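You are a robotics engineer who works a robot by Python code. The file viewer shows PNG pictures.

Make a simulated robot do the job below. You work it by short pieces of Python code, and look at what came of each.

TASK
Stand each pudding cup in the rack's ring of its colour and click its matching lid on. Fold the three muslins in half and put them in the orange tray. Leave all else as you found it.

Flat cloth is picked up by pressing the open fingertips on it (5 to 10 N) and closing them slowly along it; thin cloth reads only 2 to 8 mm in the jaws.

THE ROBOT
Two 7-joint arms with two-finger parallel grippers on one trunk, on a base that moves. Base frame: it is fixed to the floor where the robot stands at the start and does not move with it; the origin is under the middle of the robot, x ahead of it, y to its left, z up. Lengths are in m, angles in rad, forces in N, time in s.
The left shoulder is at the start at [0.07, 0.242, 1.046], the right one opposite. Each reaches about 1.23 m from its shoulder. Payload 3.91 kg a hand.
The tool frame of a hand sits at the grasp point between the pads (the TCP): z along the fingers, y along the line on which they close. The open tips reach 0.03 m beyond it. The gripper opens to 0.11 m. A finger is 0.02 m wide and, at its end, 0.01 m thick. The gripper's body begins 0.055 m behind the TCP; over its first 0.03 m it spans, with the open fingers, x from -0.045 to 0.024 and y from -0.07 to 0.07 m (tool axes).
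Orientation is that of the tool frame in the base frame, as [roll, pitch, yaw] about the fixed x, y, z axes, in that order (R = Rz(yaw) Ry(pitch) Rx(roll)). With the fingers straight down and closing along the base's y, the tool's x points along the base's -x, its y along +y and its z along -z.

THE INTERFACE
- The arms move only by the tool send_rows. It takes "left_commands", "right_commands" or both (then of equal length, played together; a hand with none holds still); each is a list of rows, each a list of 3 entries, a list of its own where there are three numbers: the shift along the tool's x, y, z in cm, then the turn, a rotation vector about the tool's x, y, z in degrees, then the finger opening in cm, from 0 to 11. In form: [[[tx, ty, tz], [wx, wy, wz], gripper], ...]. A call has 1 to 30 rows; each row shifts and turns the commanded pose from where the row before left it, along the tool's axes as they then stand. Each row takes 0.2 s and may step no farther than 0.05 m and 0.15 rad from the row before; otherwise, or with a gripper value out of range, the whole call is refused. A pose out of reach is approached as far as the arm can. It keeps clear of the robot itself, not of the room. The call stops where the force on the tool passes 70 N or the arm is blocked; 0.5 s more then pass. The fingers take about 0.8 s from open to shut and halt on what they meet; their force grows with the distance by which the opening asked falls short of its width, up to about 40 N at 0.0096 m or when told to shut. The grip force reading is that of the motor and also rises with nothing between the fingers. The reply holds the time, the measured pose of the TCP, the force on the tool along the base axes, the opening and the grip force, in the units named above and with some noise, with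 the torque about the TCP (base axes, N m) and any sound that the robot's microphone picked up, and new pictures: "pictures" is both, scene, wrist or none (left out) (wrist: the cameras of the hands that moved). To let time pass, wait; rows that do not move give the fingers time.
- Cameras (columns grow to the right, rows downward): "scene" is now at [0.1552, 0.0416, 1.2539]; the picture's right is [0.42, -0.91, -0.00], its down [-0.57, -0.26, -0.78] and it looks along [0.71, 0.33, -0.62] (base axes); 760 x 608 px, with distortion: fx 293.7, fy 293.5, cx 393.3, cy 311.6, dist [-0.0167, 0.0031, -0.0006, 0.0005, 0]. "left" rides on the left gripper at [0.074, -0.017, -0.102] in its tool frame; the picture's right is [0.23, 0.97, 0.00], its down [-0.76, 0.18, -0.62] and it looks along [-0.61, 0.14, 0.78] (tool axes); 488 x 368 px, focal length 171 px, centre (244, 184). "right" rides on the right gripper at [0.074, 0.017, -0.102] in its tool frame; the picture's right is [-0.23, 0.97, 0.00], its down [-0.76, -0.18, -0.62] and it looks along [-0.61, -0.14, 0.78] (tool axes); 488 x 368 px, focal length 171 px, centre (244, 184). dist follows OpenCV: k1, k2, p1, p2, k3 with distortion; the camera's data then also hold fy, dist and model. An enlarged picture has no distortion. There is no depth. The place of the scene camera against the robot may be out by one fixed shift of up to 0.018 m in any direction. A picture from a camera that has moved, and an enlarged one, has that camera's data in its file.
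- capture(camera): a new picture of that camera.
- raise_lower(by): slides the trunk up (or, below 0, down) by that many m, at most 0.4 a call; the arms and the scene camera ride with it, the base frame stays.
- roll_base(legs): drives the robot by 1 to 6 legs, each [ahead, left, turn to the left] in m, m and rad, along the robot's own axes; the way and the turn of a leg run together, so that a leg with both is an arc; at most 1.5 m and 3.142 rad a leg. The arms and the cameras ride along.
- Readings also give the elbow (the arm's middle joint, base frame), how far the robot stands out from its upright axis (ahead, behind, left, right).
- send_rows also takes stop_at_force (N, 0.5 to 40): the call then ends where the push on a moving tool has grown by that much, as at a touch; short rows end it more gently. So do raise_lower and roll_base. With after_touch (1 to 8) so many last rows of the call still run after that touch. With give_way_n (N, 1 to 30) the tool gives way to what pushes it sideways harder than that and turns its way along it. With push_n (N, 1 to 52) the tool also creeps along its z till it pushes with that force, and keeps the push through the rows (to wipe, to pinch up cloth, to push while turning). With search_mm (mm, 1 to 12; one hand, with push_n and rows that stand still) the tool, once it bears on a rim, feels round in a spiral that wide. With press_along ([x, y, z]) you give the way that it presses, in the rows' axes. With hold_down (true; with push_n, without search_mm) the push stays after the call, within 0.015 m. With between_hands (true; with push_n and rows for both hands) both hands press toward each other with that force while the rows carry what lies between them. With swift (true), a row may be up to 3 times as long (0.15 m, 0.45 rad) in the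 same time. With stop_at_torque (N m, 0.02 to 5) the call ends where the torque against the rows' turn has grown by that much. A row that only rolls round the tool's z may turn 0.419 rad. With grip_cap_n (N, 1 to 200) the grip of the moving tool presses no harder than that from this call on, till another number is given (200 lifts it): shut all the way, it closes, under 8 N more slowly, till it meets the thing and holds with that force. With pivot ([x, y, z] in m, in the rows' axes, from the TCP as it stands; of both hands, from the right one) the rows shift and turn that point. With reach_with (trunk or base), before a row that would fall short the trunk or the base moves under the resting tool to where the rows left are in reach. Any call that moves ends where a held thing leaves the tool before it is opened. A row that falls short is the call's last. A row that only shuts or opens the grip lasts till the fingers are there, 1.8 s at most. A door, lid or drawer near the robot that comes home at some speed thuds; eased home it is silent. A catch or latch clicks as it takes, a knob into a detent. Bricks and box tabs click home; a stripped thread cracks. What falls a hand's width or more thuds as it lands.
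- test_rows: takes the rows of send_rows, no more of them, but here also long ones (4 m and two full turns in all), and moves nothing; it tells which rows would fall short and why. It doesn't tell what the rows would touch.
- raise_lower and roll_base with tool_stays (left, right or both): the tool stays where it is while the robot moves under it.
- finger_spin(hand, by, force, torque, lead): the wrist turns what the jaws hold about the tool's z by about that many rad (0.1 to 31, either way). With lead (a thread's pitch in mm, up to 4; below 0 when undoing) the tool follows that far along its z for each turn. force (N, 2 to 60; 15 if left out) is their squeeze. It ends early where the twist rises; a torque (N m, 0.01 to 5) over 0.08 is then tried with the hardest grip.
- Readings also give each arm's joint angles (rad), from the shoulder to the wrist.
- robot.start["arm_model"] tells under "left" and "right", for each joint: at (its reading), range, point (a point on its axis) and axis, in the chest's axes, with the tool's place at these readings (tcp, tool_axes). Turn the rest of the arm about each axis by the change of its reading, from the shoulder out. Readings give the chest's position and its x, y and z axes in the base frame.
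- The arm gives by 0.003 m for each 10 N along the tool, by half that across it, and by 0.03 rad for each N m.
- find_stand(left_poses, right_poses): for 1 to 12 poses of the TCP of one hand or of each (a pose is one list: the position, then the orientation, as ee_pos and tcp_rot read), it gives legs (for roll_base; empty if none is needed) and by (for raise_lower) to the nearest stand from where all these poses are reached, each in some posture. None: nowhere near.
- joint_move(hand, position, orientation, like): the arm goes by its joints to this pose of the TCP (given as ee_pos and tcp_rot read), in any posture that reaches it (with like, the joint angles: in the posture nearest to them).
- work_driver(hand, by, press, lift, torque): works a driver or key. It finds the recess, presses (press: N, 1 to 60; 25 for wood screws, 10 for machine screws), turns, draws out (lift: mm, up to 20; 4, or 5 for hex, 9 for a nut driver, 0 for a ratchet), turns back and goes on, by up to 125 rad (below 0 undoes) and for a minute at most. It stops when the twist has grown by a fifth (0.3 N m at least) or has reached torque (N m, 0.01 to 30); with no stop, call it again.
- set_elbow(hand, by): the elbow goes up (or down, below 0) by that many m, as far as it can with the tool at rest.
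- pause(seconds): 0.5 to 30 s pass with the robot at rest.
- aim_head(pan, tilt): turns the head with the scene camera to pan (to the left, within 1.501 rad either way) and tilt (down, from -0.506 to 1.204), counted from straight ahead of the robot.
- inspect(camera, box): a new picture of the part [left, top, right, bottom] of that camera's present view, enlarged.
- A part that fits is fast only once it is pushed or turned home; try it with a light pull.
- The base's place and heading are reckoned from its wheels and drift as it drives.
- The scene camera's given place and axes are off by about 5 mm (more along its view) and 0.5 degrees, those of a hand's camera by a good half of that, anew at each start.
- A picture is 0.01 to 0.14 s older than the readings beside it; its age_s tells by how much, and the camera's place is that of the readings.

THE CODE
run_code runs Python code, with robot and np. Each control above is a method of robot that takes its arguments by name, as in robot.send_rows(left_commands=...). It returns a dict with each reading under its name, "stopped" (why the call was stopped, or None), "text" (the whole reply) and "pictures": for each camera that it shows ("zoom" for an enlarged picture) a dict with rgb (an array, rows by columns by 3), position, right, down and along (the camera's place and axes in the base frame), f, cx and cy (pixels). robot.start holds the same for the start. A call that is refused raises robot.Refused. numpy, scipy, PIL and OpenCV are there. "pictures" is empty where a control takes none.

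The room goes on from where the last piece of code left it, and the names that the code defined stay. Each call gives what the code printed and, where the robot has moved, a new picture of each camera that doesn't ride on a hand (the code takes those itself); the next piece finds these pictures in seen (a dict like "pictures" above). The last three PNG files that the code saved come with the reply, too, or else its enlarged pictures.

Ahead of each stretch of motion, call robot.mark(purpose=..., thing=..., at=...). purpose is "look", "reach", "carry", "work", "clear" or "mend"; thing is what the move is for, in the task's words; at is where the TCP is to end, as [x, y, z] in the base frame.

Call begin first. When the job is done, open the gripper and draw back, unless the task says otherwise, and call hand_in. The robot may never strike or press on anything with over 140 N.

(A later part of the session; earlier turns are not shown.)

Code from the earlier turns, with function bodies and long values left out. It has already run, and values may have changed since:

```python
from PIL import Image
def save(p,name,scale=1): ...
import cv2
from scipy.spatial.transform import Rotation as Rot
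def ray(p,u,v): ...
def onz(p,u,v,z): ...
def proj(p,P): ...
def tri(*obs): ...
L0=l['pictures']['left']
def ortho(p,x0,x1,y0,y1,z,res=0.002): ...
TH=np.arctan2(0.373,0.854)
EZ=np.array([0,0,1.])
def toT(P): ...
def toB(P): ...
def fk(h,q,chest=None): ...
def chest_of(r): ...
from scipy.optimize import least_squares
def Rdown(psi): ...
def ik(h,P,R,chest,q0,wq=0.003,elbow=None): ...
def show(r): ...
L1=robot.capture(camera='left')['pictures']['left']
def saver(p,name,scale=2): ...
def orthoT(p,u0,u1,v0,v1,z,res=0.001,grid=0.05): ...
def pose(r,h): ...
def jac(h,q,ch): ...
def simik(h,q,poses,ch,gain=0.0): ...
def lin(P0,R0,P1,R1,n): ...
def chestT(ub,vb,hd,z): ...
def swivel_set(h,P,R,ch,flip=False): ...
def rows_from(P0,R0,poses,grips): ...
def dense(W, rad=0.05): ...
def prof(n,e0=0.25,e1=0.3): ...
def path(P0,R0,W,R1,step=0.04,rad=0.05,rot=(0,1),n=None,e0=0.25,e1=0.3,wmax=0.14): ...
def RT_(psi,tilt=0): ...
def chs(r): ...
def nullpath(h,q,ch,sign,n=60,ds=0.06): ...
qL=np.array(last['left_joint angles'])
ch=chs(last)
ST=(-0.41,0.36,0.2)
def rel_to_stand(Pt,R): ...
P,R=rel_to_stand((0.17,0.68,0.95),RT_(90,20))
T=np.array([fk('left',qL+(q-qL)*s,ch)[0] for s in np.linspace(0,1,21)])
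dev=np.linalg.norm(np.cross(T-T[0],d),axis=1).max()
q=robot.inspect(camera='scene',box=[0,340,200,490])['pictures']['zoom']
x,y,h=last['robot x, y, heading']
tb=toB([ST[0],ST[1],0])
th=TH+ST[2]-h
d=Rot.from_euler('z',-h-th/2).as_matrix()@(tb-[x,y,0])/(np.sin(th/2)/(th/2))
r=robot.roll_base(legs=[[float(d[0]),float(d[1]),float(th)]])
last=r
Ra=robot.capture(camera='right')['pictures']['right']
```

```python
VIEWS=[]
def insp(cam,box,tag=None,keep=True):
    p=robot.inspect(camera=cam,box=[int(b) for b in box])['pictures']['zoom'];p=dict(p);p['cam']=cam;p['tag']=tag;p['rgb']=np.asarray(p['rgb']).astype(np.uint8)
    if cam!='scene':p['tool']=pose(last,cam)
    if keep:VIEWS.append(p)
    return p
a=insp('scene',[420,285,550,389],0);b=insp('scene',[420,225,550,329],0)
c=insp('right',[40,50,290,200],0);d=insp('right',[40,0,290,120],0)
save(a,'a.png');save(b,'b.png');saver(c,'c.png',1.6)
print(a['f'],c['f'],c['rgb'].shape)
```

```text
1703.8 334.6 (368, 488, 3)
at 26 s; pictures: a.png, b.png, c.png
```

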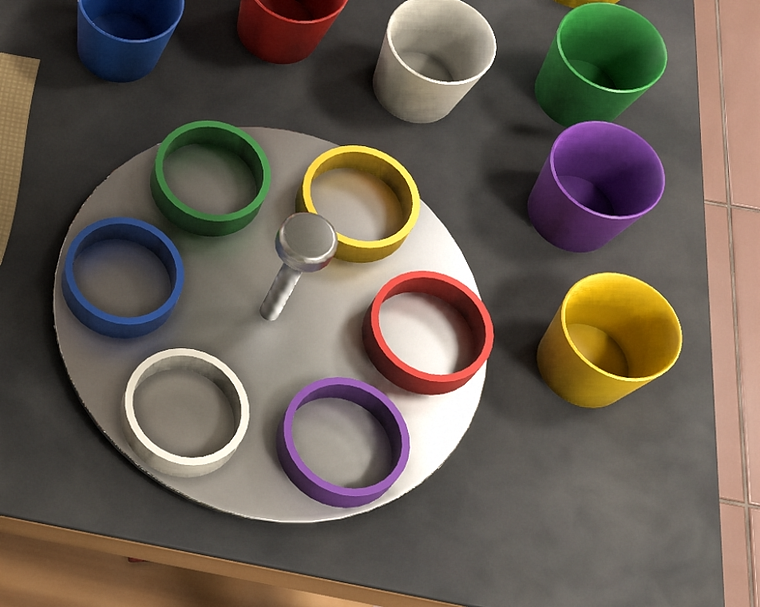

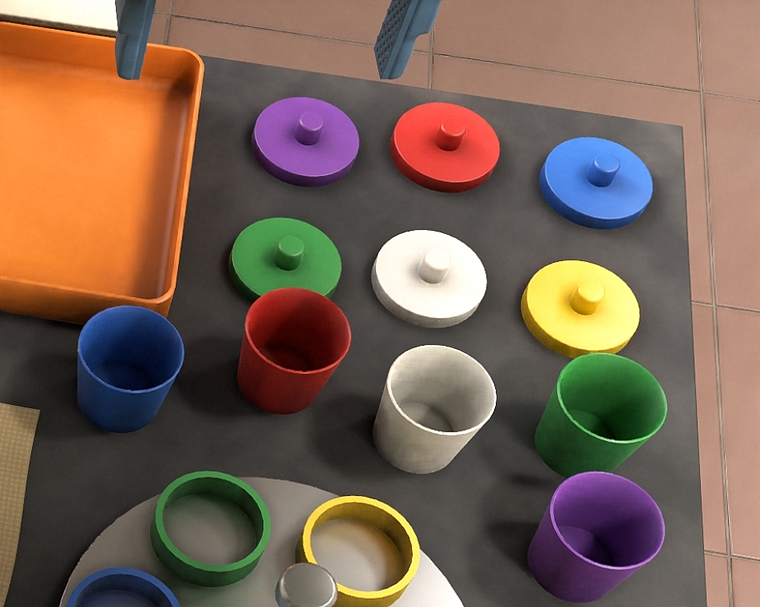

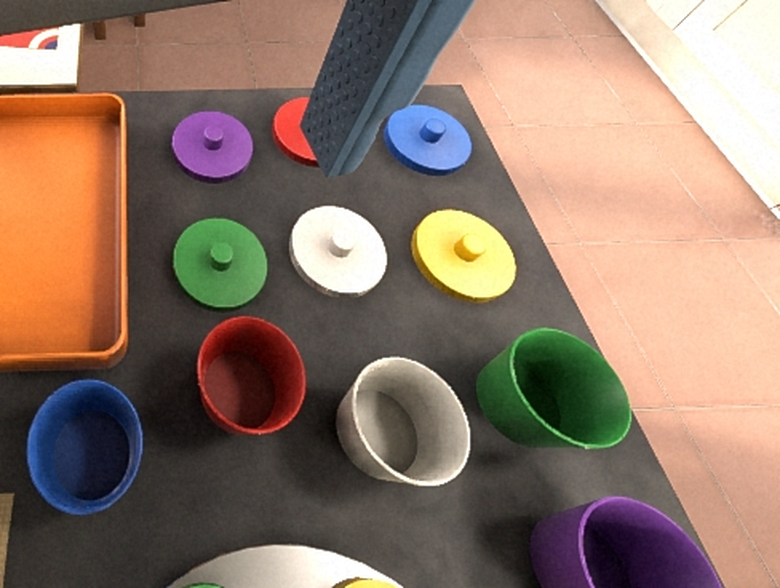

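```python
from scipy.ndimage import map_coordinates
COL=['blue','red','white','green','purple','yellow']
PAR={};SIG={};PRI={}
def setp(k,v,s):PAR[k]=float(v);PRI[k]=float(v);SIG[k]=s
for cam,sr,stt in [('scene',0.009,0.012),('right',0.005,0.003),('left',0.005,0.003)]:
    for i in range(3):setp(f'{cam}.r{i}',0,sr);setp(f'{cam}.t{i}',0,stt)
for k,v in dict(zt=0.782,cup_rt=0.029,cup_rb=0.023,cup_h=0.058,lid_r=0.0315,lid_h=0.008,kn_r=0.007,kn_h=0.014,ring_ro=0.031,ring_ri=0.027,ring_zt=0.034,ring_zb=0.016).items():setp(k,v,0.01)
def corr(p,Q=None):
    Q=Q or PAR;cam=p['cam']
    A=np.array([p['right'],p['down'],p['along']],float).T
    U,_,Vt=np.linalg.svd(A);A=U@Vt
    A2=A@Rot.from_rotvec([Q[f'{cam}.r{i}'] for i in range(3)]).as_matrix()
    q=dict(p);q['position']=np.array(p['position'])+A@[Q[f'{cam}.t{i}'] for i in range(3)]
    q['right'],q['down'],q['along']=A2.T;return q
def place(name,p,u,v,z):
    X=onz(corr(p),u,v,z);setp(name+'.x',X[0],0.05);setp(name+'.y',X[1],0.05)
for n,uv in dict(blue=(130,348),red=(298,330),white=(440,389),green=(612,397),purple=(609,520)).items():place('cup.'+n,b,*uv,0.84)
place('cup.yellow',a,621,326,0.84)
for n,uv in dict(purple=(306,137),red=(446,142),blue=(596,178),green=(286,257),white=(429,274),yellow=(581,304)).items():place('lid.'+n,b,*uv,0.79)
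for n,uv in dict(green=(213,171),yellow=(360,197),red=(432,325),purple=(346,434),white=(187,403),blue=(124,271)).items():place('ring.'+n,a,*uv,0.816)
def circles(name,Q):
    kind=name.split('.')[0];x,y=Q[name+'.x'],Q[name+'.y'];z=Q.get(name+'.z',Q['zt'])
    if kind in('cup','cupin'):
        if kind=='cupin':z=Q['zt']+Q['ring_zb']+Q.get(name+'.dz',0)
        return [(x,y,z+Q['cup_h'],Q['cup_rt']),(x,y,z,Q['cup_rb'])]
    if kind in('lid','lidon'):return [(x,y,z+Q['lid_h'],Q['lid_r']),(x,y,z,Q['lid_r']),(x,y,z+Q['lid_h']+Q['kn_h'],Q['kn_r'])]
    if kind=='ring':return [(x,y,Q['zt']+Q['ring_zt'],Q['ring_ro']),(x,y,Q['zt']+Q['ring_zb'],Q['ring_ro']),(x,y,Q['zt']+Q['ring_zt'],Q['ring_ri'])]
def cpts(c,ang):return np.c_[c[0]+c[3]*np.cos(ang),c[1]+c[3]*np.sin(ang),np.full(len(ang),c[2])]
ANG=np.linspace(0,2*np.pi,48,endpoint=False)
def edges(p,names,rng_mm,minq=8,occl=()):
    q=corr(p);im=p.setdefault('sm',cv2.GaussianBlur(p['rgb'].astype(np.float32),(0,0),0.8));H,W=im.shape[:2];out=[];hull={};dep={}
    for n in list(names)+list(occl):
        cs=circles(n,PAR);d=(np.array(cs[0][:3])-q['position'])
        if d@q['along']<0.03:continue
        hull[n]=cv2.convexHull(np.vstack([proj(q,cpts(c,ANG)) for c in cs[:2]]).astype(np.float32));dep[n]=np.linalg.norm(d)
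    for n in names:
        if n not in hull:continue
        cs=circles(n,PAR);kind=n.split('.')[0]
        for ci,c in enumerate(cs):
            P=cpts(c,ANG);uv=proj(q,P);tg=proj(q,cpts(c,ANG+0.01))-uv;nr=np.c_[tg[:,1],-tg[:,0]];nr/=np.linalg.norm(nr,axis=1)[:,None]
            nr*=np.sign(((uv-uv.mean(0))*nr).sum(1))[:,None]
            rng=max(2.0,rng_mm*1e-3*q['f']/((np.array(c[:3])-q['position'])@q['along']))
            if kind=='ring' or ci==2:rng=min(rng,max(2.0,0.0025*q['f']/dep[n])) if rng_mm<4 else rng
            if ci==2 and rng_mm>=4:continue
            s=np.arange(-rng,rng+.01,0.25)
            for i in range(len(ANG)):
                u,v=uv[i]
                if not(rng+2<u<W-rng-2 and rng+2<v<H-rng-2):continue
                sil=ci<2 and cv2.pointPolygonTest(hull[n],(float(u),float(v)),True)<0.15
                if not sil and not(rng_mm<4 and ((kind=='ring' and ci!=1) or ci==2)):continue
                if any(m!=n and dep[m]<dep[n] and cv2.pointPolygonTest(hull[m],(float(u),float(v)),True)>-rng for m in hull):continue
                if 'mask' in p and p['mask'][int(v),int(u)]:continue
                xs=u+s*nr[i,0];ys=v+s*nr[i,1]
                pr=np.stack([map_coordinates(im[...,k],[ys-0.5,xs-0.5],order=1) for k in range(3)],1)
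                g=np.linalg.norm(pr[4:]-pr[:-4],axis=1);ss=s[2:-2]
                pk=[j for j in range(1,len(g)-1) if g[j]>=g[j-1] and g[j]>g[j+1] and g[j]>max(minq,0.6*g.max())]
                if not pk:continue
                j=pk[-1] if (sil and rng_mm<4 and kind!='ring') else max(pk,key=lambda j:g[j])
                w=np.clip(g[max(0,j-3):j+4]-0.7*g[j],0,None);sj=(w*ss[max(0,j-3):j+4]).sum()/w.sum()
                out.append((n,ci,ANG[i],uv[i]+sj*nr[i],nr[i]))
    return out
def pack(E):
    G={}
    for n,ci,an,pt,nr in E:G.setdefault((n,ci),[]).append((an,*pt,*nr))
    return {k:np.array(v) for k,v in G.items()}
def resid(p,Q):
    q=corr(p,Q);G=p['E']
    if not G:return np.zeros(0)
    P=np.vstack([cpts(circles(n,Q)[ci],g[:,0]) for (n,ci),g in G.items()]);g=np.vstack(list(G.values()))
    return ((proj(q,P)-g[:,1:3])*g[:,3:5]).sum(1)
def solve(views,free,fs=1.0):
    def f(x):
        Q=dict(PAR);Q.update(zip(free,x))
        return np.r_[np.concatenate([resid(p,Q) for p in views])/1.0,[0.7*(Q[k]-PRI[k])/SIG[k] for k in free]]
    s=least_squares(f,[PAR[k] for k in free],loss='soft_l1',f_scale=fs,x_scale=0.001,max_nfev=15)
    PAR.update(zip(free,s.x));return s
def overlay(p,names,sc=1.5,flip=None):
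    q=corr(p);im=cv2.resize(p['rgb'],None,fx=sc,fy=sc,interpolation=cv2.INTER_CUBIC)
    for n in names:
        for c in circles(n,PAR):
            if (np.array(c[:3])-q['position'])@q['along']<0.04:continue
            for u,v in proj(q,cpts(c,ANG))*sc-0.5:cv2.circle(im,(int(round(u)),int(round(v))),1,(0,255,255),-1)
    if flip is None:flip=p['cam']!='scene'
    return im[::-1,::-1] if flip else im
OBJ=[k+'.'+c_ for k in('cup','lid','ring') for c_ in COL]
xy=lambda ns:[n+s for n in ns for s in('.x','.y')]
SHAPE=['cup_rt','cup_rb','cup_h','lid_r','lid_h','kn_r','kn_h','ring_ro','ring_ri','ring_zt','ring_zb']
for rg in (4,2,1.5):
    for p in (a,b):p['E']=pack(edges(p,OBJ,rg))
    solve([a,b],xy(OBJ)+[k for k in SHAPE if k!='ring_zb'])
print({k:round(PAR[k],4) for k in SHAPE})
Image.fromarray(overlay(b,OBJ)).save('b.png');Image.fromarray(overlay(a,OBJ)).save('a.png');Image.fromarray(overlay(c,OBJ,2)).save('c.png')
```

```text
{'cup_rt': np.float64(0.0295), 'cup_rb': np.float64(0.0239), 'cup_h': np.float64(0.0509), 'lid_r': np.float64(0.033), 'lid_h': np.float64(0.0096), 'kn_r': np.float64(0.0073), 'kn_h': np.float64(0.0136), 'ring_ro': np.float64(0.0309), 'ring_ri': np.float64(0.027), 'ring_zt': np.float64(0.034), 'ring_zb': 0.016}
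at 26 s; pictures: b.png, a.png, c.png
```

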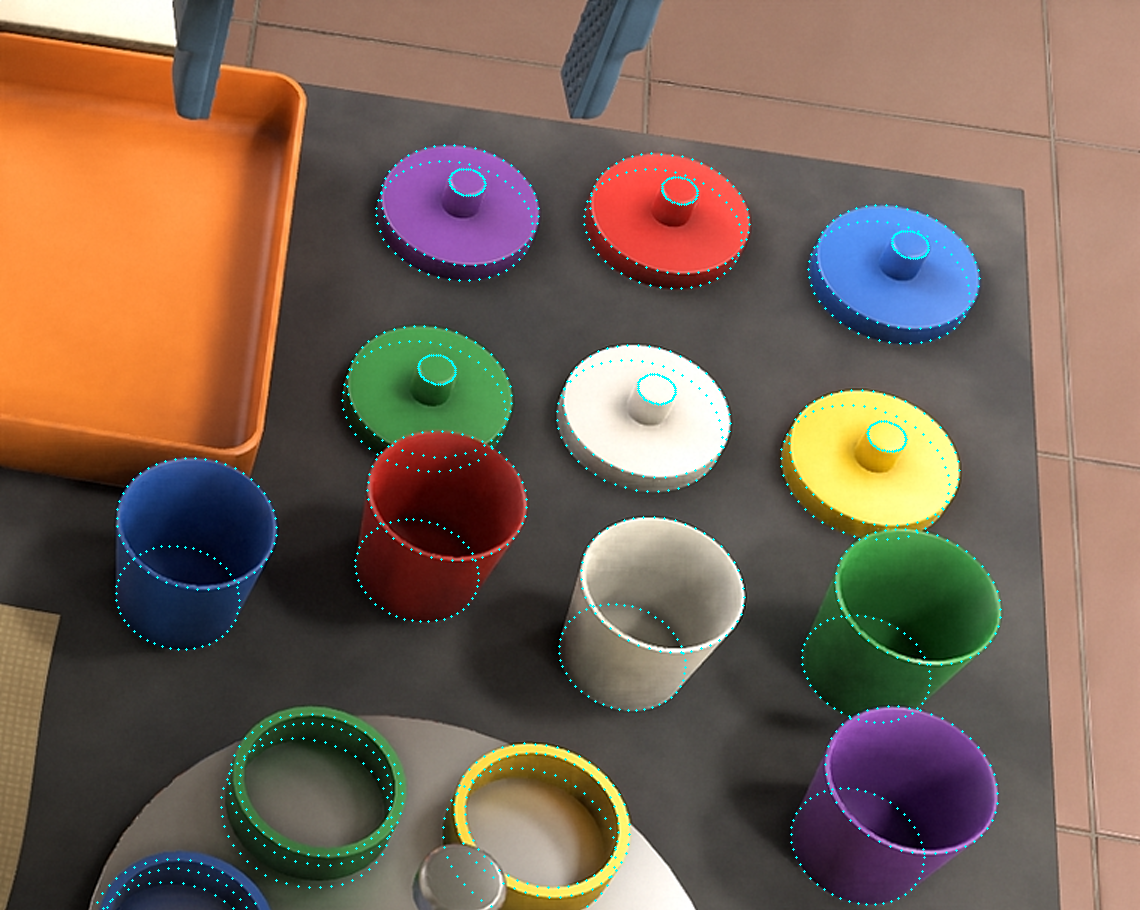

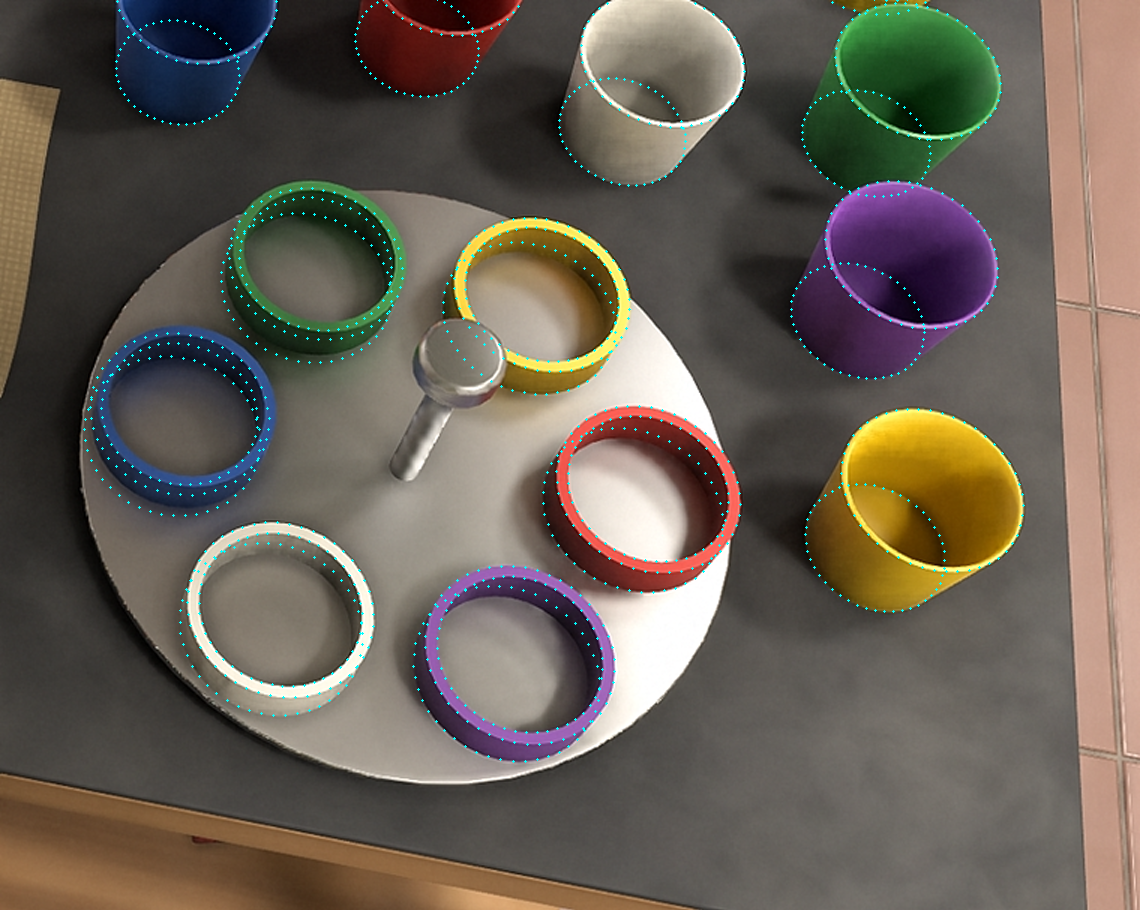

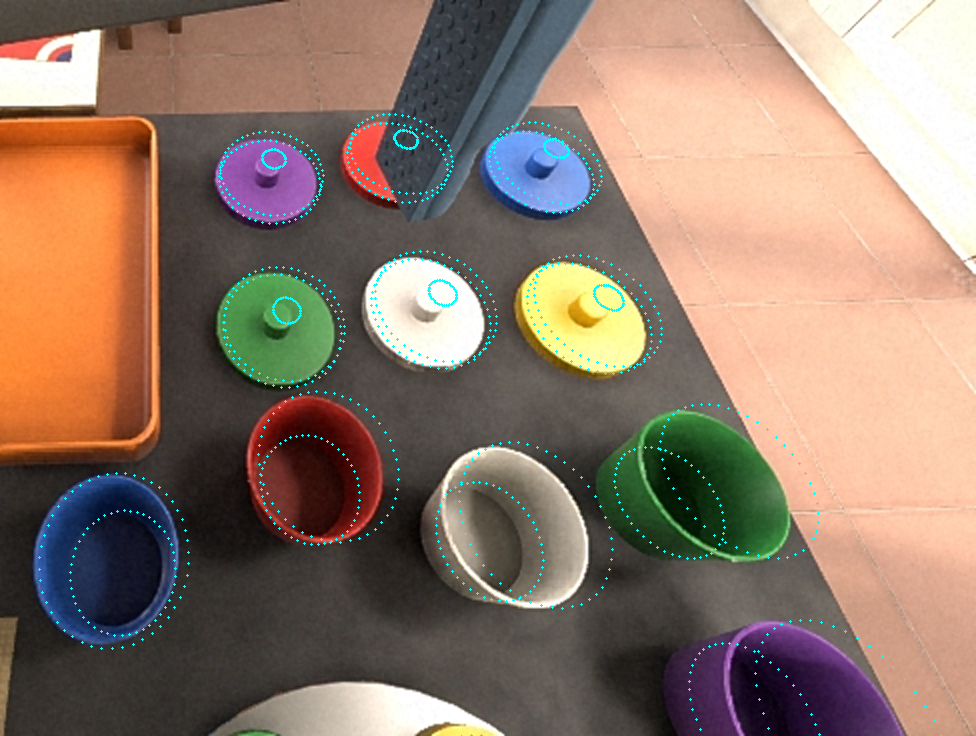

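```python
man=dict(purple=(267,168),green=(278,318),white=(430,301),yellow=(590,304),blue=(545,157))
for n,(x_,y_) in man.items():
    k=circles('lid.'+n,PAR)[2];uv=proj(corr(b),k[:3])[0]
    X,e=tri((corr(b),*uv),(corr(c),(976-x_)/2,(736-y_)/2));print(n,X-np.array(k[:3]),e)
def gmask(p,g):
    # gripper silhouette from its rough size
    P,R=p['tool'];q=corr(p);m=np.zeros(p['rgb'].shape[:2],np.uint8)
    def box(xs,ys,zs):
        B=np.array([[x,y,z] for x in xs for y in ys for z in zs])@R.T+P
        cv2.fillConvexPoly(m,cv2.convexHull(np.clip(proj(q,B),-5000,5000).astype(np.int32)),1)
    for s in(-1,1):
        box((-0.013,0.013),(s*(g/2-0.003),s*(g/2+0.014)),(0.0,0.033));box((-0.014,0.014),(s*(g/2-0.003),s*(g/2+0.022)),(-0.06,0.008))
    box((-0.045,0.027),(-0.08,0.08),(-0.085,-0.052))
    p['mask']=m;return m
CAM=lambda cam:[f'{cam}.{k}{i}' for k in 'rt' for i in range(3)]
# shift the start guess by the triangulated offset
dz=-0.014
for n in OBJ:
    cc=circles(n,PAR)[0];o=corr(b)['position'];X=o+(np.array(cc[:3])-o)*(cc[2]+dz-o[2])/(cc[2]-o[2]);PAR[n+'.x'],PAR[n+'.y']=X[0],X[1]
PAR['zt']+=dz;PAR['ring_zb']=0.019
for p in(c,d):gmask(p,0.11)
Image.fromarray(overlay(c,OBJ,2)).save('c.png')
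```

```text
purple [-0.0244 -0.0027  0.024 ] [0.0027, 0.0027]
green [-0.0085  0.0009  0.0086] [0.0026, 0.0026]
white [-0.003   0.0026 -0.0013] [0.0041, 0.0041]
yellow [ 0.0044  0.0016 -0.0109] [0.0045, 0.0045]
blue [ 0.0064  0.0007 -0.0114] [0.0038, 0.0038]
at 26 s; pictures: c.png
```

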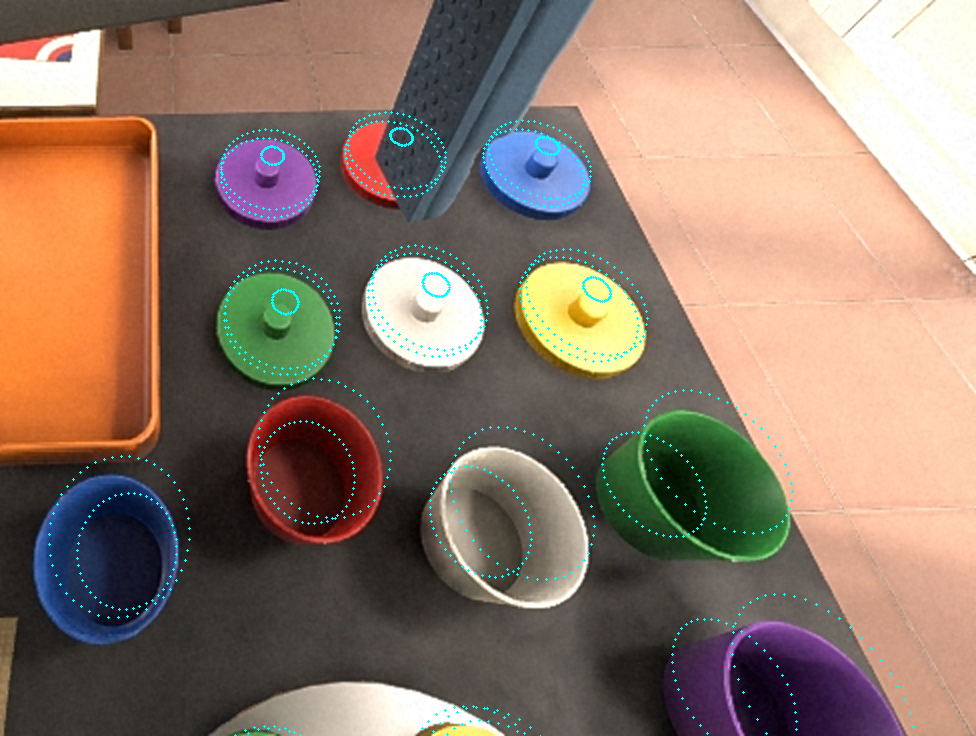

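```python
print('table z from left cam',tri((L0,574/2,289/2),(L1,(976-446)/2,(736-540)/2)),tri((L0,598/2,262/2),(L1,(976-433)/2,(736-554)/2)))
Pr,Rr=pose(last,'right')
tips=[(Pr+Rr@[0,0.06,0.03],(128,76)),(Pr+Rr@[0,-0.06,0.03],(390,76))]
print([proj(corr(b),t)[0] for t,_ in tips])
uvb={n:proj(corr(b),circles('lid.'+n,PAR)[2][:3])[0] for n in man}
cupc=dict(blue=(107,555),red=(317,468),white=(515,527),green=(715,485))
uvc={n:proj(corr(b),circles('cup.'+n,PAR)[0][:3])[0] for n in cupc}
alluv={n:(p_,proj(corr(p_),circles(n,PAR)[0][:3])[0]) for n in OBJ for p_ in [b]}
fr=CAM('scene')+['zt']
def f(x):
    Q=dict(PAR);Q.update(zip(fr,x));qb,qc=corr(b,Q),corr(c,Q);e=[]
    for n,(x_,y_) in man.items():e+=list(proj(qc,onz(qb,*uvb[n],Q['zt']+0.023))[0]-[(976-x_)/2,(736-y_)/2])
    for n,(x_,y_) in cupc.items():e+=list((proj(qc,onz(qb,*uvc[n],Q['zt']+0.051))[0]-[(976-x_)/2,(736-y_)/2])/2)
    for t,uv in tips:e+=list((proj(qb,t)[0]-uv)/4)
    return np.r_[e,[(Q[k]-PRI[k])/SIG[k] for k in fr]]
s=least_squares(f,[PAR[k] for k in fr],x_scale=0.001);PAR.update(zip(fr,s.x));print(s.x,s.fun.round(1))
for n,(p_,uv) in alluv.items():
    X=onz(corr(p_),*uv,circles(n,PAR)[0][2]);PAR[n+'.x'],PAR[n+'.y']=X[:2]
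def XY(n):return np.array([PAR[n+'.x'],PAR[n+'.y'],0.])
RC=RT_(-30)
P0,R0_=pose(last,'right');Ph=XY('cup.blue')+[0,0,PAR['zt']+0.051+0.075]
ps=path(P0,R0_,[Ph],RC,step=0.03)
robot.mark(purpose='reach',thing='the blue pudding cup',at=list(Ph))
r=robot.send_rows(right_commands=rows_from(P0,R0_,ps,np.linspace(11,8,len(ps))));last=r;print(r['right_ee_pos'],Ph,r['right_tcp_rot'],r['right_joint angles'])
Rb=robot.capture(camera='right')['pictures']['right'];saver(Rb,'r.png')
```

```text
table z from left cam (array([0.3577, 0.6674, 0.7815]), [0.0022, 0.0022]) (array([0.3323, 0.6858, 0.766 ]), [0.0016, 0.0016])
[array([126.2185,  79.0886]), array([378.2246,  79.5285])]
[-0.0034 -0.0064  0.0033  0.0049 -0.0048  0.0169  0.78  ] [ 0.7  0.4  0.4  0.6 -0.1  0.4 -1.7 -0.7  0.6 -0.7  0.3 -0.2  0.4  0.4 -0.4  0.8 -0.3  0.8  0.9 -0.8  0.  -1.  -0.4 -0.7  0.4  0.4 -0.4  1.4 -0.2]
[0.833, 0.2388, 0.9064] [0.8332 0.2375 0.906 ] [-3.138, -0.003, 3.032] [1.225, 0.716, -1.799, 1.81, -1.958, 1.206, -1.244]
at 29 s; pictures: scene, r.png
```

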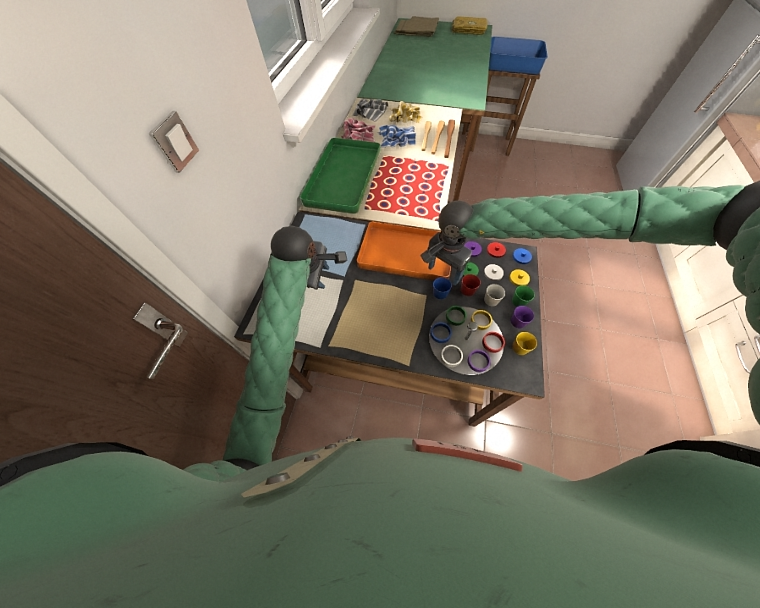

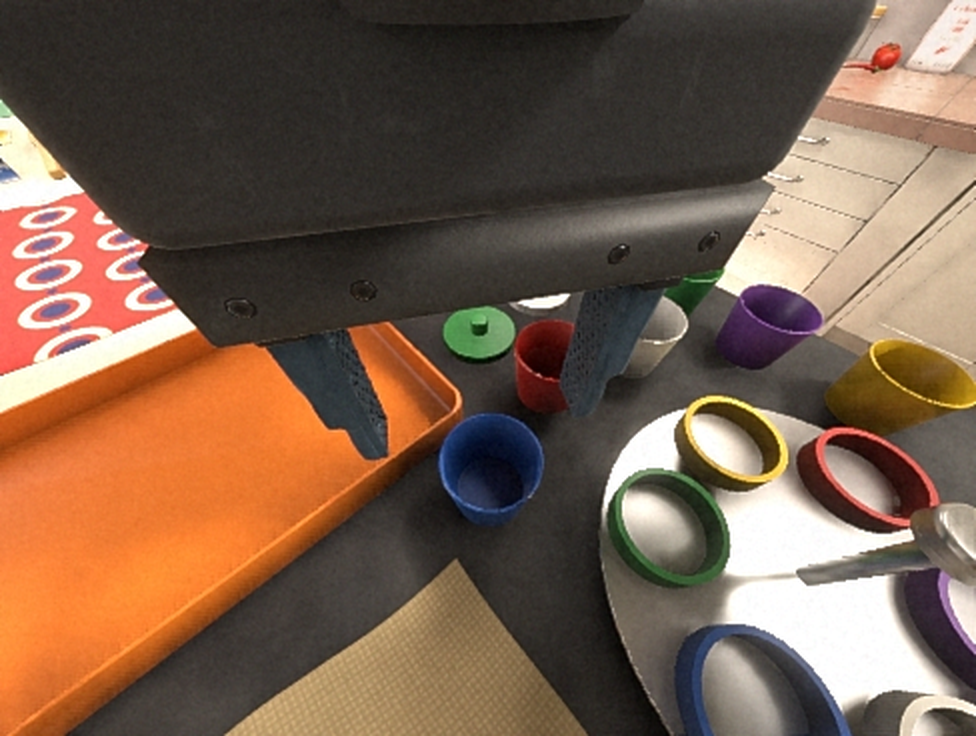

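```python
e1=insp('right',[150,70,310,220],1);e2=insp('right',[0,0,240,200],1)
for p in(e1,e2):gmask(p,0.08)
def refit(views,names,free,ranges=(3.5,2,1.5),fs=1.0):
    for rg in ranges:
        for p in views:p['E']=pack(edges(p,p.get('names',names),rg))
        s=solve(views,free,fs)
    return s
V0=[a,b,c,d,e1,e2]
s=refit(V0,OBJ,xy(OBJ)+SHAPE+['zt']+CAM('scene')+CAM('right'),(4,3,2,1.5))
print({k:round(PAR[k],4) for k in SHAPE+['zt']+CAM('scene')+CAM('right')})
print([ (len(resid(p,PAR)),np.median(np.abs(resid(p,PAR))).round(2)) for p in V0])
J=s.jac;cov=np.linalg.inv(J.T@J);fr=xy(OBJ)+SHAPE+['zt']+CAM('scene')+CAM('right');sd=dict(zip(fr,np.sqrt(np.diag(cov))*0.7))
print({k:round(sd[k],4) for k in ['cup.blue.x','cup.blue.y','zt']+CAM('right')})
for n in OBJ:print(n,XY(n)[:2],toT(XY(n))[:2])
Image.fromarray(overlay(a,OBJ)).save('a.png');Image.fromarray(overlay(e2,OBJ,2)).save('b.png');Image.fromarray(overlay(e1,OBJ,2)).save('c.png')
```

```text
{'cup_rt': np.float64(0.0291), 'cup_rb': np.float64(0.0235), 'cup_h': np.float64(0.0499), 'lid_r': np.float64(0.0324), 'lid_h': np.float64(0.01), 'kn_r': np.float64(0.0072), 'kn_h': np.float64(0.013), 'ring_ro': np.float64(0.0303), 'ring_ri': np.float64(0.0265), 'ring_zt': np.float64(0.0349), 'ring_zb': np.float64(0.0175), 'zt': np.float64(0.7799), 'scene.r0': np.float64(0.0034), 'scene.r1': np.float64(0.0077), 'scene.r2': np.float64(0.0013), 'scene.t0': np.float64(-0.0057), 'scene.t1': np.float64(0.0044), 'scene.t2': np.float64(0.0208), 'right.r0': np.float64(-0.0001), 'right.r1': np.float64(-0.0004), 'right.r2': np.float64(-0.0037), 'right.t0': np.float64(-0.0024), 'right.t1': np.float64(-0.0011), 'right.t2': np.float64(-0.0026)}
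[(787, np.float64(0.15)), (850, np.float64(0.2)), (574, np.float64(0.17)), (654, np.float64(0.18)), (140, np.float64(0.31)), (261, np.float64(0.48))]
{'cup.blue.x': np.float64(0.0003), 'cup.blue.y': np.float64(0.0003), 'zt': np.float64(0.0033), 'right.r0': np.float64(0.0008), 'right.r1': np.float64(0.0029), 'right.r2': np.float64(0.0036), 'right.t0': np.float64(0.0005), 'right.t1': np.float64(0.0021), 'right.t2': np.float64(0.0025)}
cup.blue [0.8329 0.234 ] [0.286  0.3204]
cup.red [0.8949 0.1635] [0.3146 0.2309]
cup.white [0.9026 0.0815] [0.2888 0.1527]
cup.green [0.949 0.003] [0.2999 0.0622]
cup.purple [ 0.8757 -0.023 ] [0.2224 0.0676]
cup.yellow [ 0.7951 -0.0615] [0.1331 0.0646]
lid.blue [1.132  0.0658] [0.4927 0.0464]
lid.red [1.1065 0.1551] [0.5052 0.1385]
lid.white [1.0066 0.1211] [0.4    0.1473]
lid.green [0.9676 0.1968] [0.3946 0.2323]
lid.purple [1.0619 0.2297] [0.4942 0.2247]
lid.yellow [1.0351 0.0377] [0.3927 0.0594]
ring.blue [0.6895 0.1604] [0.1251 0.3102]
ring.red [0.7522 0.0153] [0.1245 0.1522]
ring.white [0.6458 0.0975] [0.06   0.2701]
ring.green [0.7688 0.1486] [0.193  0.2677]
ring.purple [0.6752 0.0258] [0.0582 0.1927]
ring.yellow [0.7998 0.0766] [0.1927 0.1893]
at 29 s; pictures: a.png, b.png, c.png
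```

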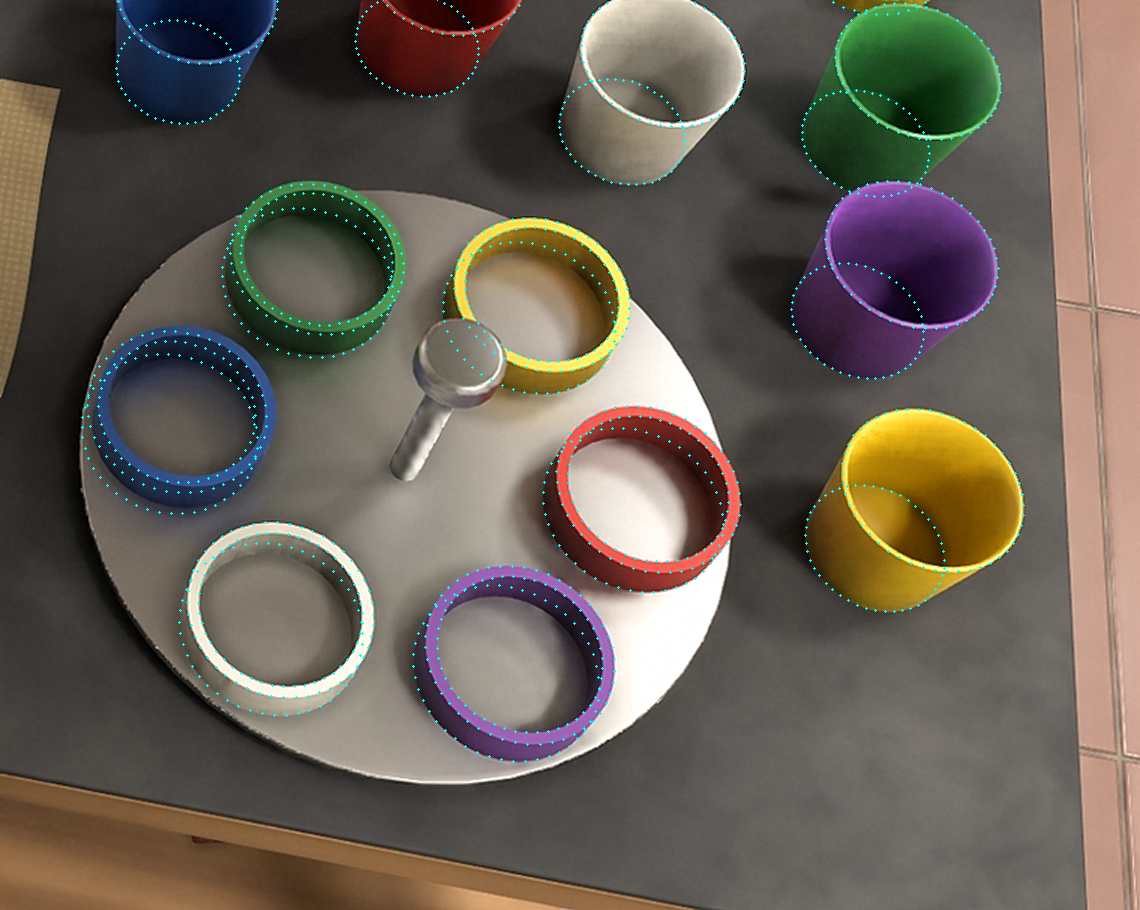

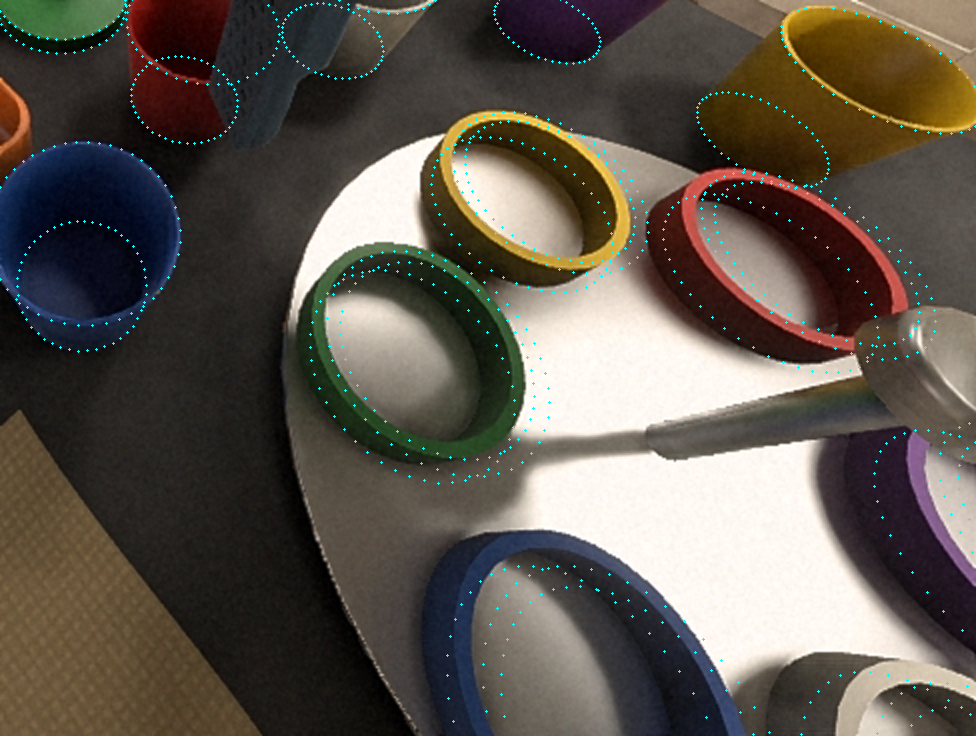

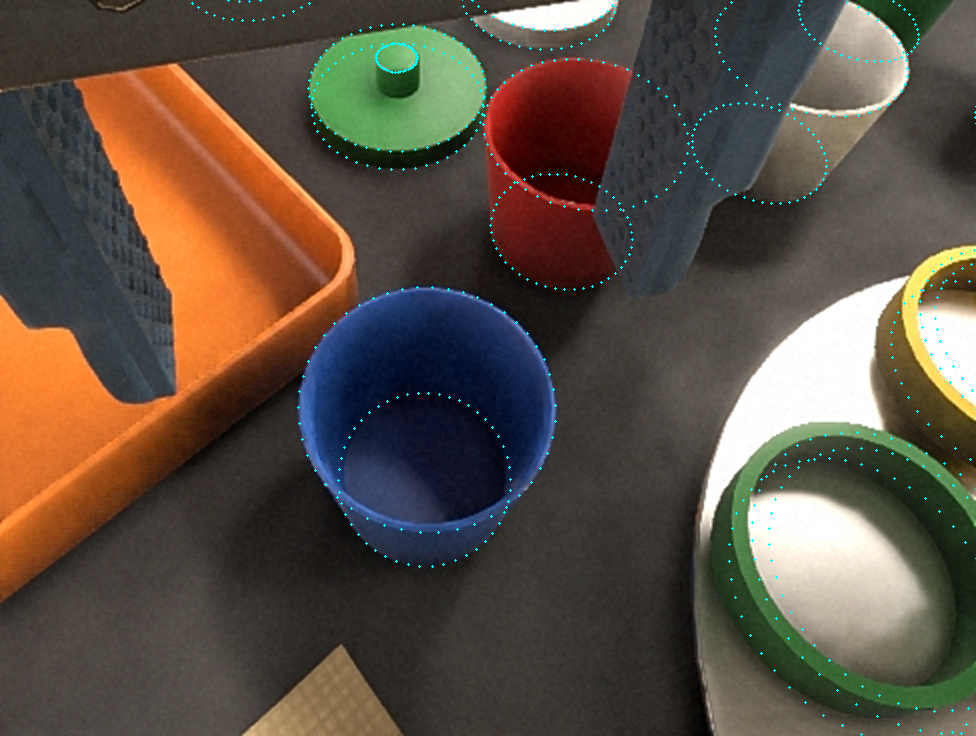

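```python
RING=['ring.'+c_ for c_ in COL]
dz=-0.0065
for n in RING:
    cc=circles(n,PAR)[0];o=corr(b)['position'];X=o+(np.array(cc[:3])-o)*(cc[2]+dz-o[2])/(cc[2]-o[2]);PAR[n+'.x'],PAR[n+'.y']=X[0],X[1]
PAR['ring_zt']+=dz;PAR['ring_zb']=PAR['ring_zt']-0.016
fr=xy(OBJ)+SHAPE+['zt']+CAM('scene')+CAM('right')
s=refit(V0,OBJ,fr,(2,1.5,1.2,1.0))
print({k:round(float(PAR[k]),4) for k in SHAPE+['zt']+CAM('scene')+CAM('right')})
print([ (len(resid(p,PAR)),float(np.median(np.abs(resid(p,PAR))).round(2))) for p in V0])
RXY=np.array([XY(n) for n in RING]);RCEN=RXY.mean(0);print('centre',RCEN,toT(RCEN))
for n,x in zip(RING,RXY):print(n,x[:2],np.linalg.norm(x-RCEN).round(4),np.degrees(np.arctan2(*(x-RCEN)[1::-1])).round(1))
print(XY('cup.blue'))
Image.fromarray(overlay(a,OBJ)).save('a.png');Image.fromarray(overlay(e2,OBJ,2)).save('b.png')
```

```text
{'cup_rt': 0.0292, 'cup_rb': 0.0236, 'cup_h': 0.0499, 'lid_r': 0.0325, 'lid_h': 0.0096, 'kn_r': 0.0072, 'kn_h': 0.0133, 'ring_ro': 0.0305, 'ring_ri': 0.0267, 'ring_zt': 0.0299, 'ring_zb': 0.0119, 'zt': 0.7788, 'scene.r0': 0.0004, 'scene.r1': 0.0043, 'scene.r2': 0.0034, 'scene.t0': -0.0025, 'scene.t1': 0.0026, 'scene.t2': 0.0182, 'right.r0': 0.0029, 'right.r1': 0.0005, 'right.r2': -0.0017, 'right.t0': -0.0036, 'right.t1': -0.0013, 'right.t2': -0.0027}
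[(838, 0.11), (903, 0.14), (583, 0.16), (718, 0.17), (218, 0.2), (513, 0.18)]
centre [0.7243 0.0863 0.    ] [0.1274 0.2284 0.    ]
ring.blue [0.6918 0.1604] 0.081 113.7
ring.red [0.7545 0.0136] 0.0787 -67.5
ring.white [0.6475 0.0965] 0.0775 172.4
ring.green [0.7728 0.1477] 0.0783 51.7
ring.purple [0.677  0.0242] 0.0781 -127.3
ring.yellow [0.8024 0.0754] 0.0788 -8.0
[0.8322 0.2332 0.    ]
at 29 s; pictures: a.png, b.png
```

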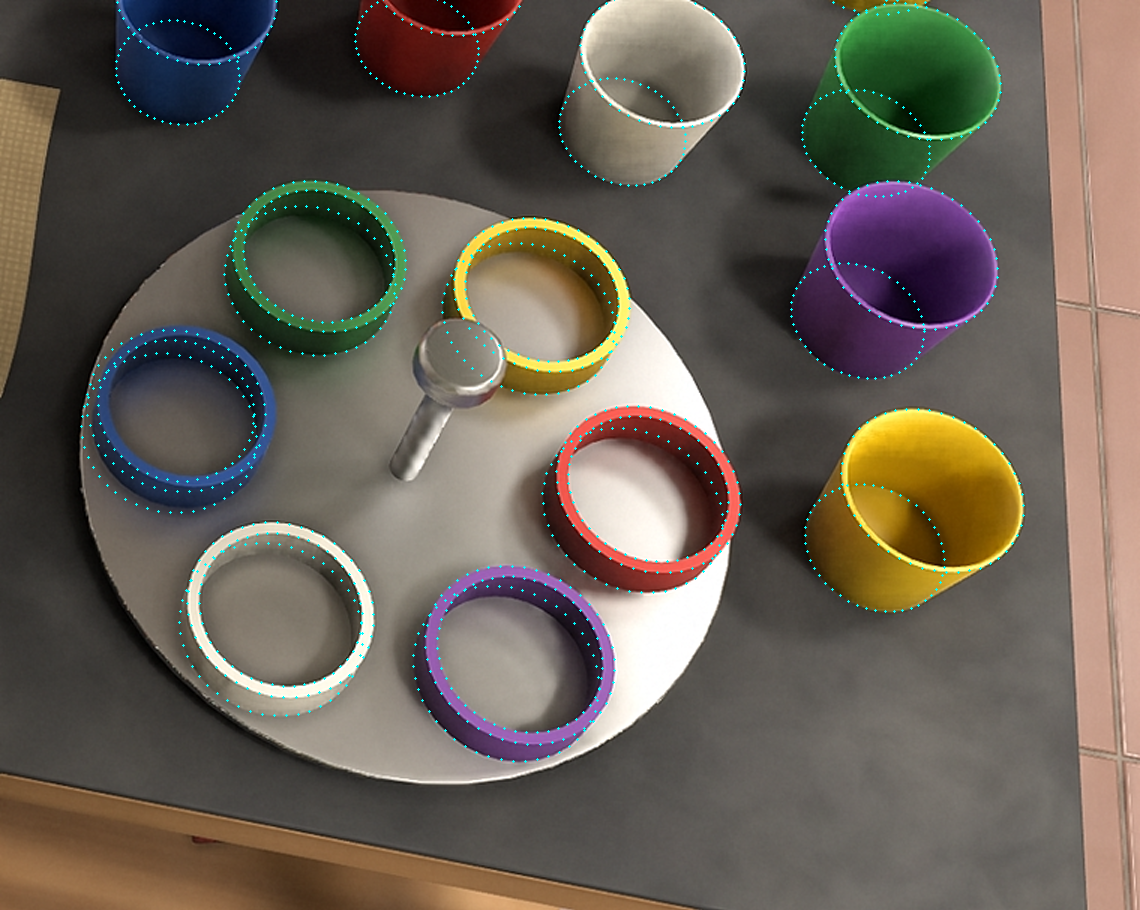

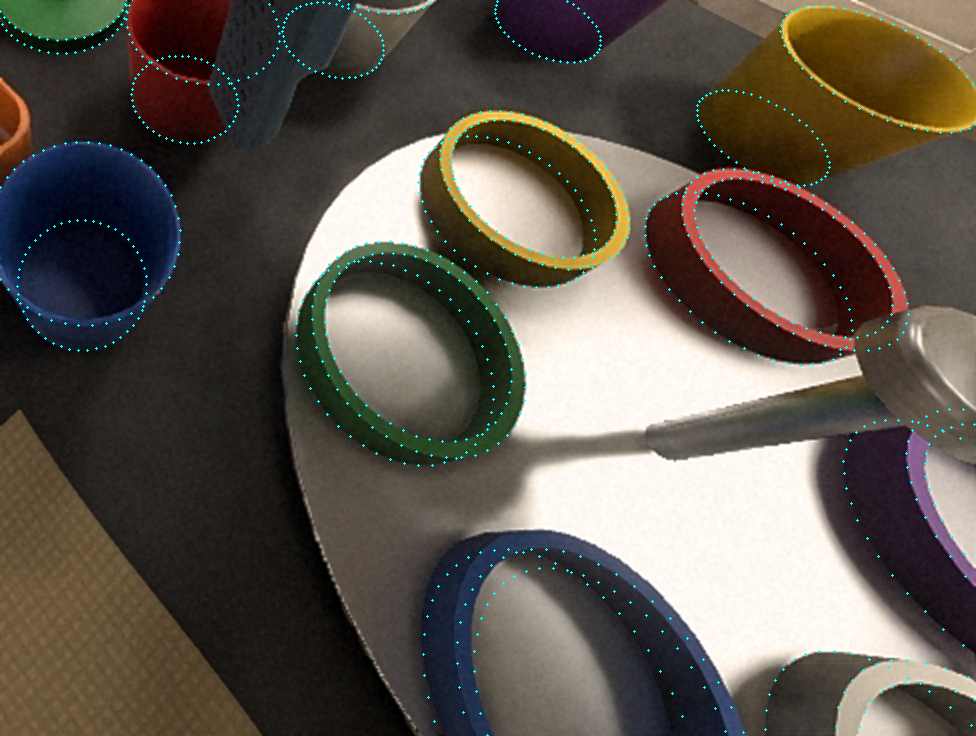

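```python
RCEN=(XY('ring.white')+XY('ring.yellow')+XY('ring.green')+XY('ring.purple'))/4
X=2*RCEN-XY('ring.red');PAR['ring.blue.x'],PAR['ring.blue.y']=X[:2]
s=refit(V0,OBJ,fr,(1.2,1.0))
print({k:round(float(PAR[k]),4) for k in SHAPE+['zt']+CAM('scene')+CAM('right')})
RXY=np.array([XY(n) for n in RING]);RCEN=RXY.mean(0);print('centre',RCEN,toT(RCEN))
for n,x in zip(RING,RXY):print(n,x[:2],np.linalg.norm(x-RCEN).round(4),np.degrees(np.arctan2(*(x-RCEN)[1::-1])).round(1))
o,dv=ray(corr(a),307,236);t_=((RCEN-o)[:2]@dv[:2])/(dv[:2]@dv[:2]);print('knob top',o+t_*dv)
print(XY('cup.blue'))
Image.fromarray(overlay(a,OBJ)).save('a.png')
```

```text
{'cup_rt': 0.0292, 'cup_rb': 0.0236, 'cup_h': 0.0499, 'lid_r': 0.0325, 'lid_h': 0.0096, 'kn_r': 0.0072, 'kn_h': 0.0133, 'ring_ro': 0.0305, 'ring_ri': 0.0267, 'ring_zt': 0.03, 'ring_zb': 0.0119, 'zt': 0.7788, 'scene.r0': 0.0, 'scene.r1': 0.0043, 'scene.r2': 0.0036, 'scene.t0': -0.0024, 'scene.t1': 0.0023, 'scene.t2': 0.0181, 'right.r0': 0.0031, 'right.r1': 0.0005, 'right.r2': -0.0017, 'right.t0': -0.0037, 'right.t1': -0.0012, 'right.t2': -0.0027}
centre [0.7249 0.0859 0.    ] [0.1278 0.2278 0.    ]
ring.blue [0.6954 0.1583] 0.0782 112.2
ring.red [0.7545 0.0135] 0.0782 -67.8
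ring.white [0.6475 0.0965] 0.0781 172.2
ring.green [0.7728 0.1477] 0.0782 52.2
ring.purple [0.677  0.0241] 0.0782 -127.8
ring.yellow [0.8024 0.0753] 0.0782 -7.8
knob top [0.7249 0.0869 0.8776]
[0.8322 0.2332 0.    ]
at 29 s; pictures: a.png
```

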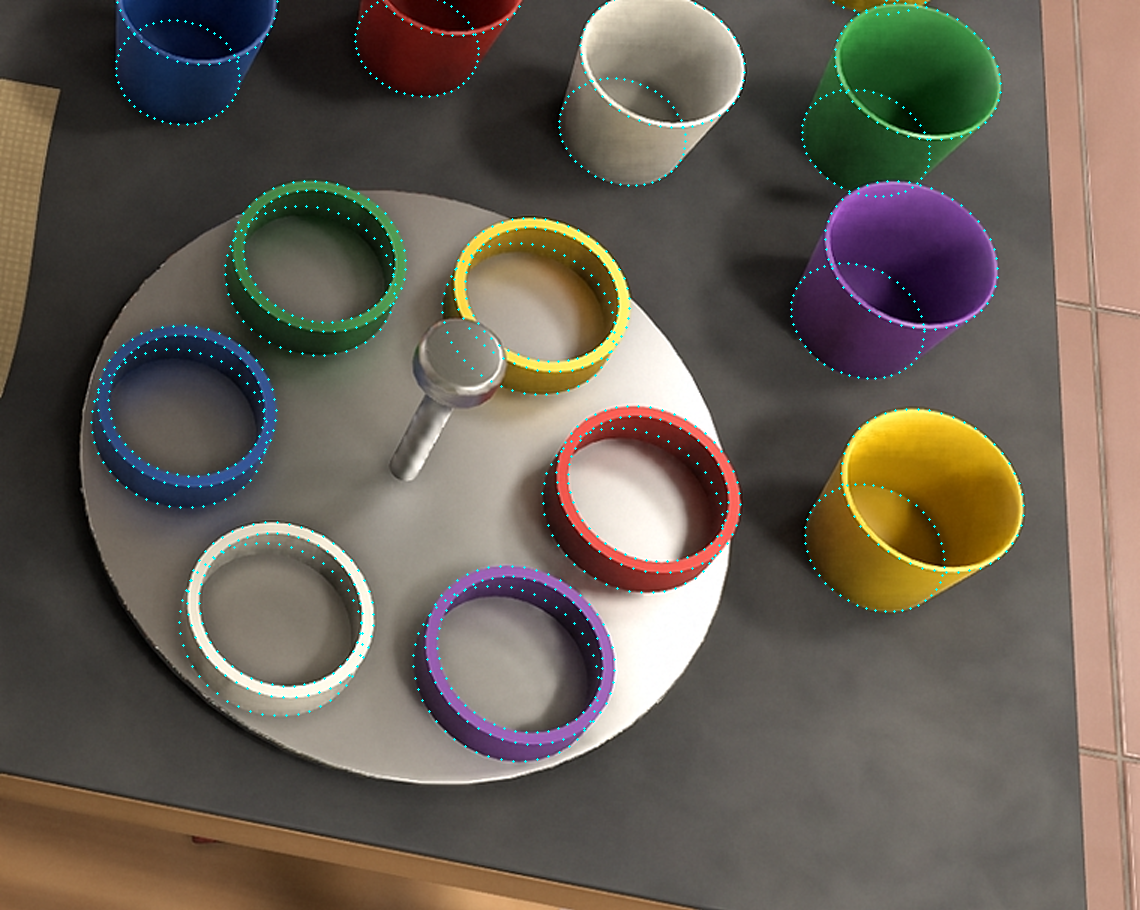

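```python
H='right'
def go(W,R1,g1=None,h='right',grot=(0,1),extra=None,send=None,**kw):
    global last
    P0,R0=pose(last,h);ps=path(P0,R0,W,R1,**kw);g0=GR[h];g1=g0 if g1 is None else g1
    s=np.clip((np.arange(1,len(ps)+1)/len(ps)-grot[0])/(grot[1]-grot[0]),0,1)
    rows=rows_from(P0,R0,ps,g0+(g1-g0)*s)+(extra or [])
    r=robot.send_rows(**{h+'_commands':rows},**(send or {}));last=r;GR[h]=rows[-1][2]
    P,R=pose(r,h)
    print(f"t={r['clock']} n={len(rows)} err mm",((P-W[-1])*1000).round(1),'rot',(Rot.from_matrix(R@R1.T).as_rotvec()*1000).round(0),'F',r[h+'_ft_force'],'w',r[h+'_grip_width'],r[h+'_gripper_force'],r['stopped'] or '',notes(r))
    return r
KNOWN=('clock','left_','right_','trunk travel','robot x','stands out','chest ','head pan')
def notes(r):return [l for l in r['text'].split('\n') if not l.startswith(KNOWN)]
def grip(g,h='right',n=1,**kw):
    global last
    r=robot.send_rows(**{h+'_commands':[[[0,0,0],[0,0,0],g]]*n},**kw);last=r;GR[h]=g
    print(f"t={r['clock']} grip",r[h+'_grip_width'],r[h+'_gripper_force'],'F',r[h+'_ft_force'],r['stopped'] or '',notes(r));return r
GR={'right':8,'left':4.5}
X,e_=tri((corr(b),171,297),(corr(e1),(976-354)/2,(736-262)/2));print('tray corner',toT(X),e_)
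print('tray front rim',toT(onz(corr(e1),(976-160)/2,(736-400)/2,X[2])),toT(onz(corr(e1),(976-20)/2,(736-522)/2,X[2])))
ZG=PAR['zt']+PAR['cup_h']+0.014
Pg=XY('cup.blue')+ZG*EZ
robot.mark(purpose='reach',thing='the blue pudding cup',at=list(Pg))
go([Pg],RC,7.1,step=0.02,grot=(0,0.5))
g1=insp('right',[150,100,310,250],2);gmask(g1,0.071);g1['names']=['cup.blue']
Image.fromarray(overlay(g1,['cup.blue'],2)).save('c.png')
```

```text
tray corner [0.335  0.3006 0.8115] [0.0018, 0.0018]
tray front rim [0.3352 0.3635 0.8115] [0.3317 0.4026 0.8115]
t=30.7 n=5 err mm [ 0.4  0.4 -0.5] rot [1. 2. 0.] F [0.2, -0.1, 0.1] w 0.07 0.0  ["right joints allow a turn about the tool's z of: [5.061, -1.745]"]
at 31 s; pictures: scene, c.png
```

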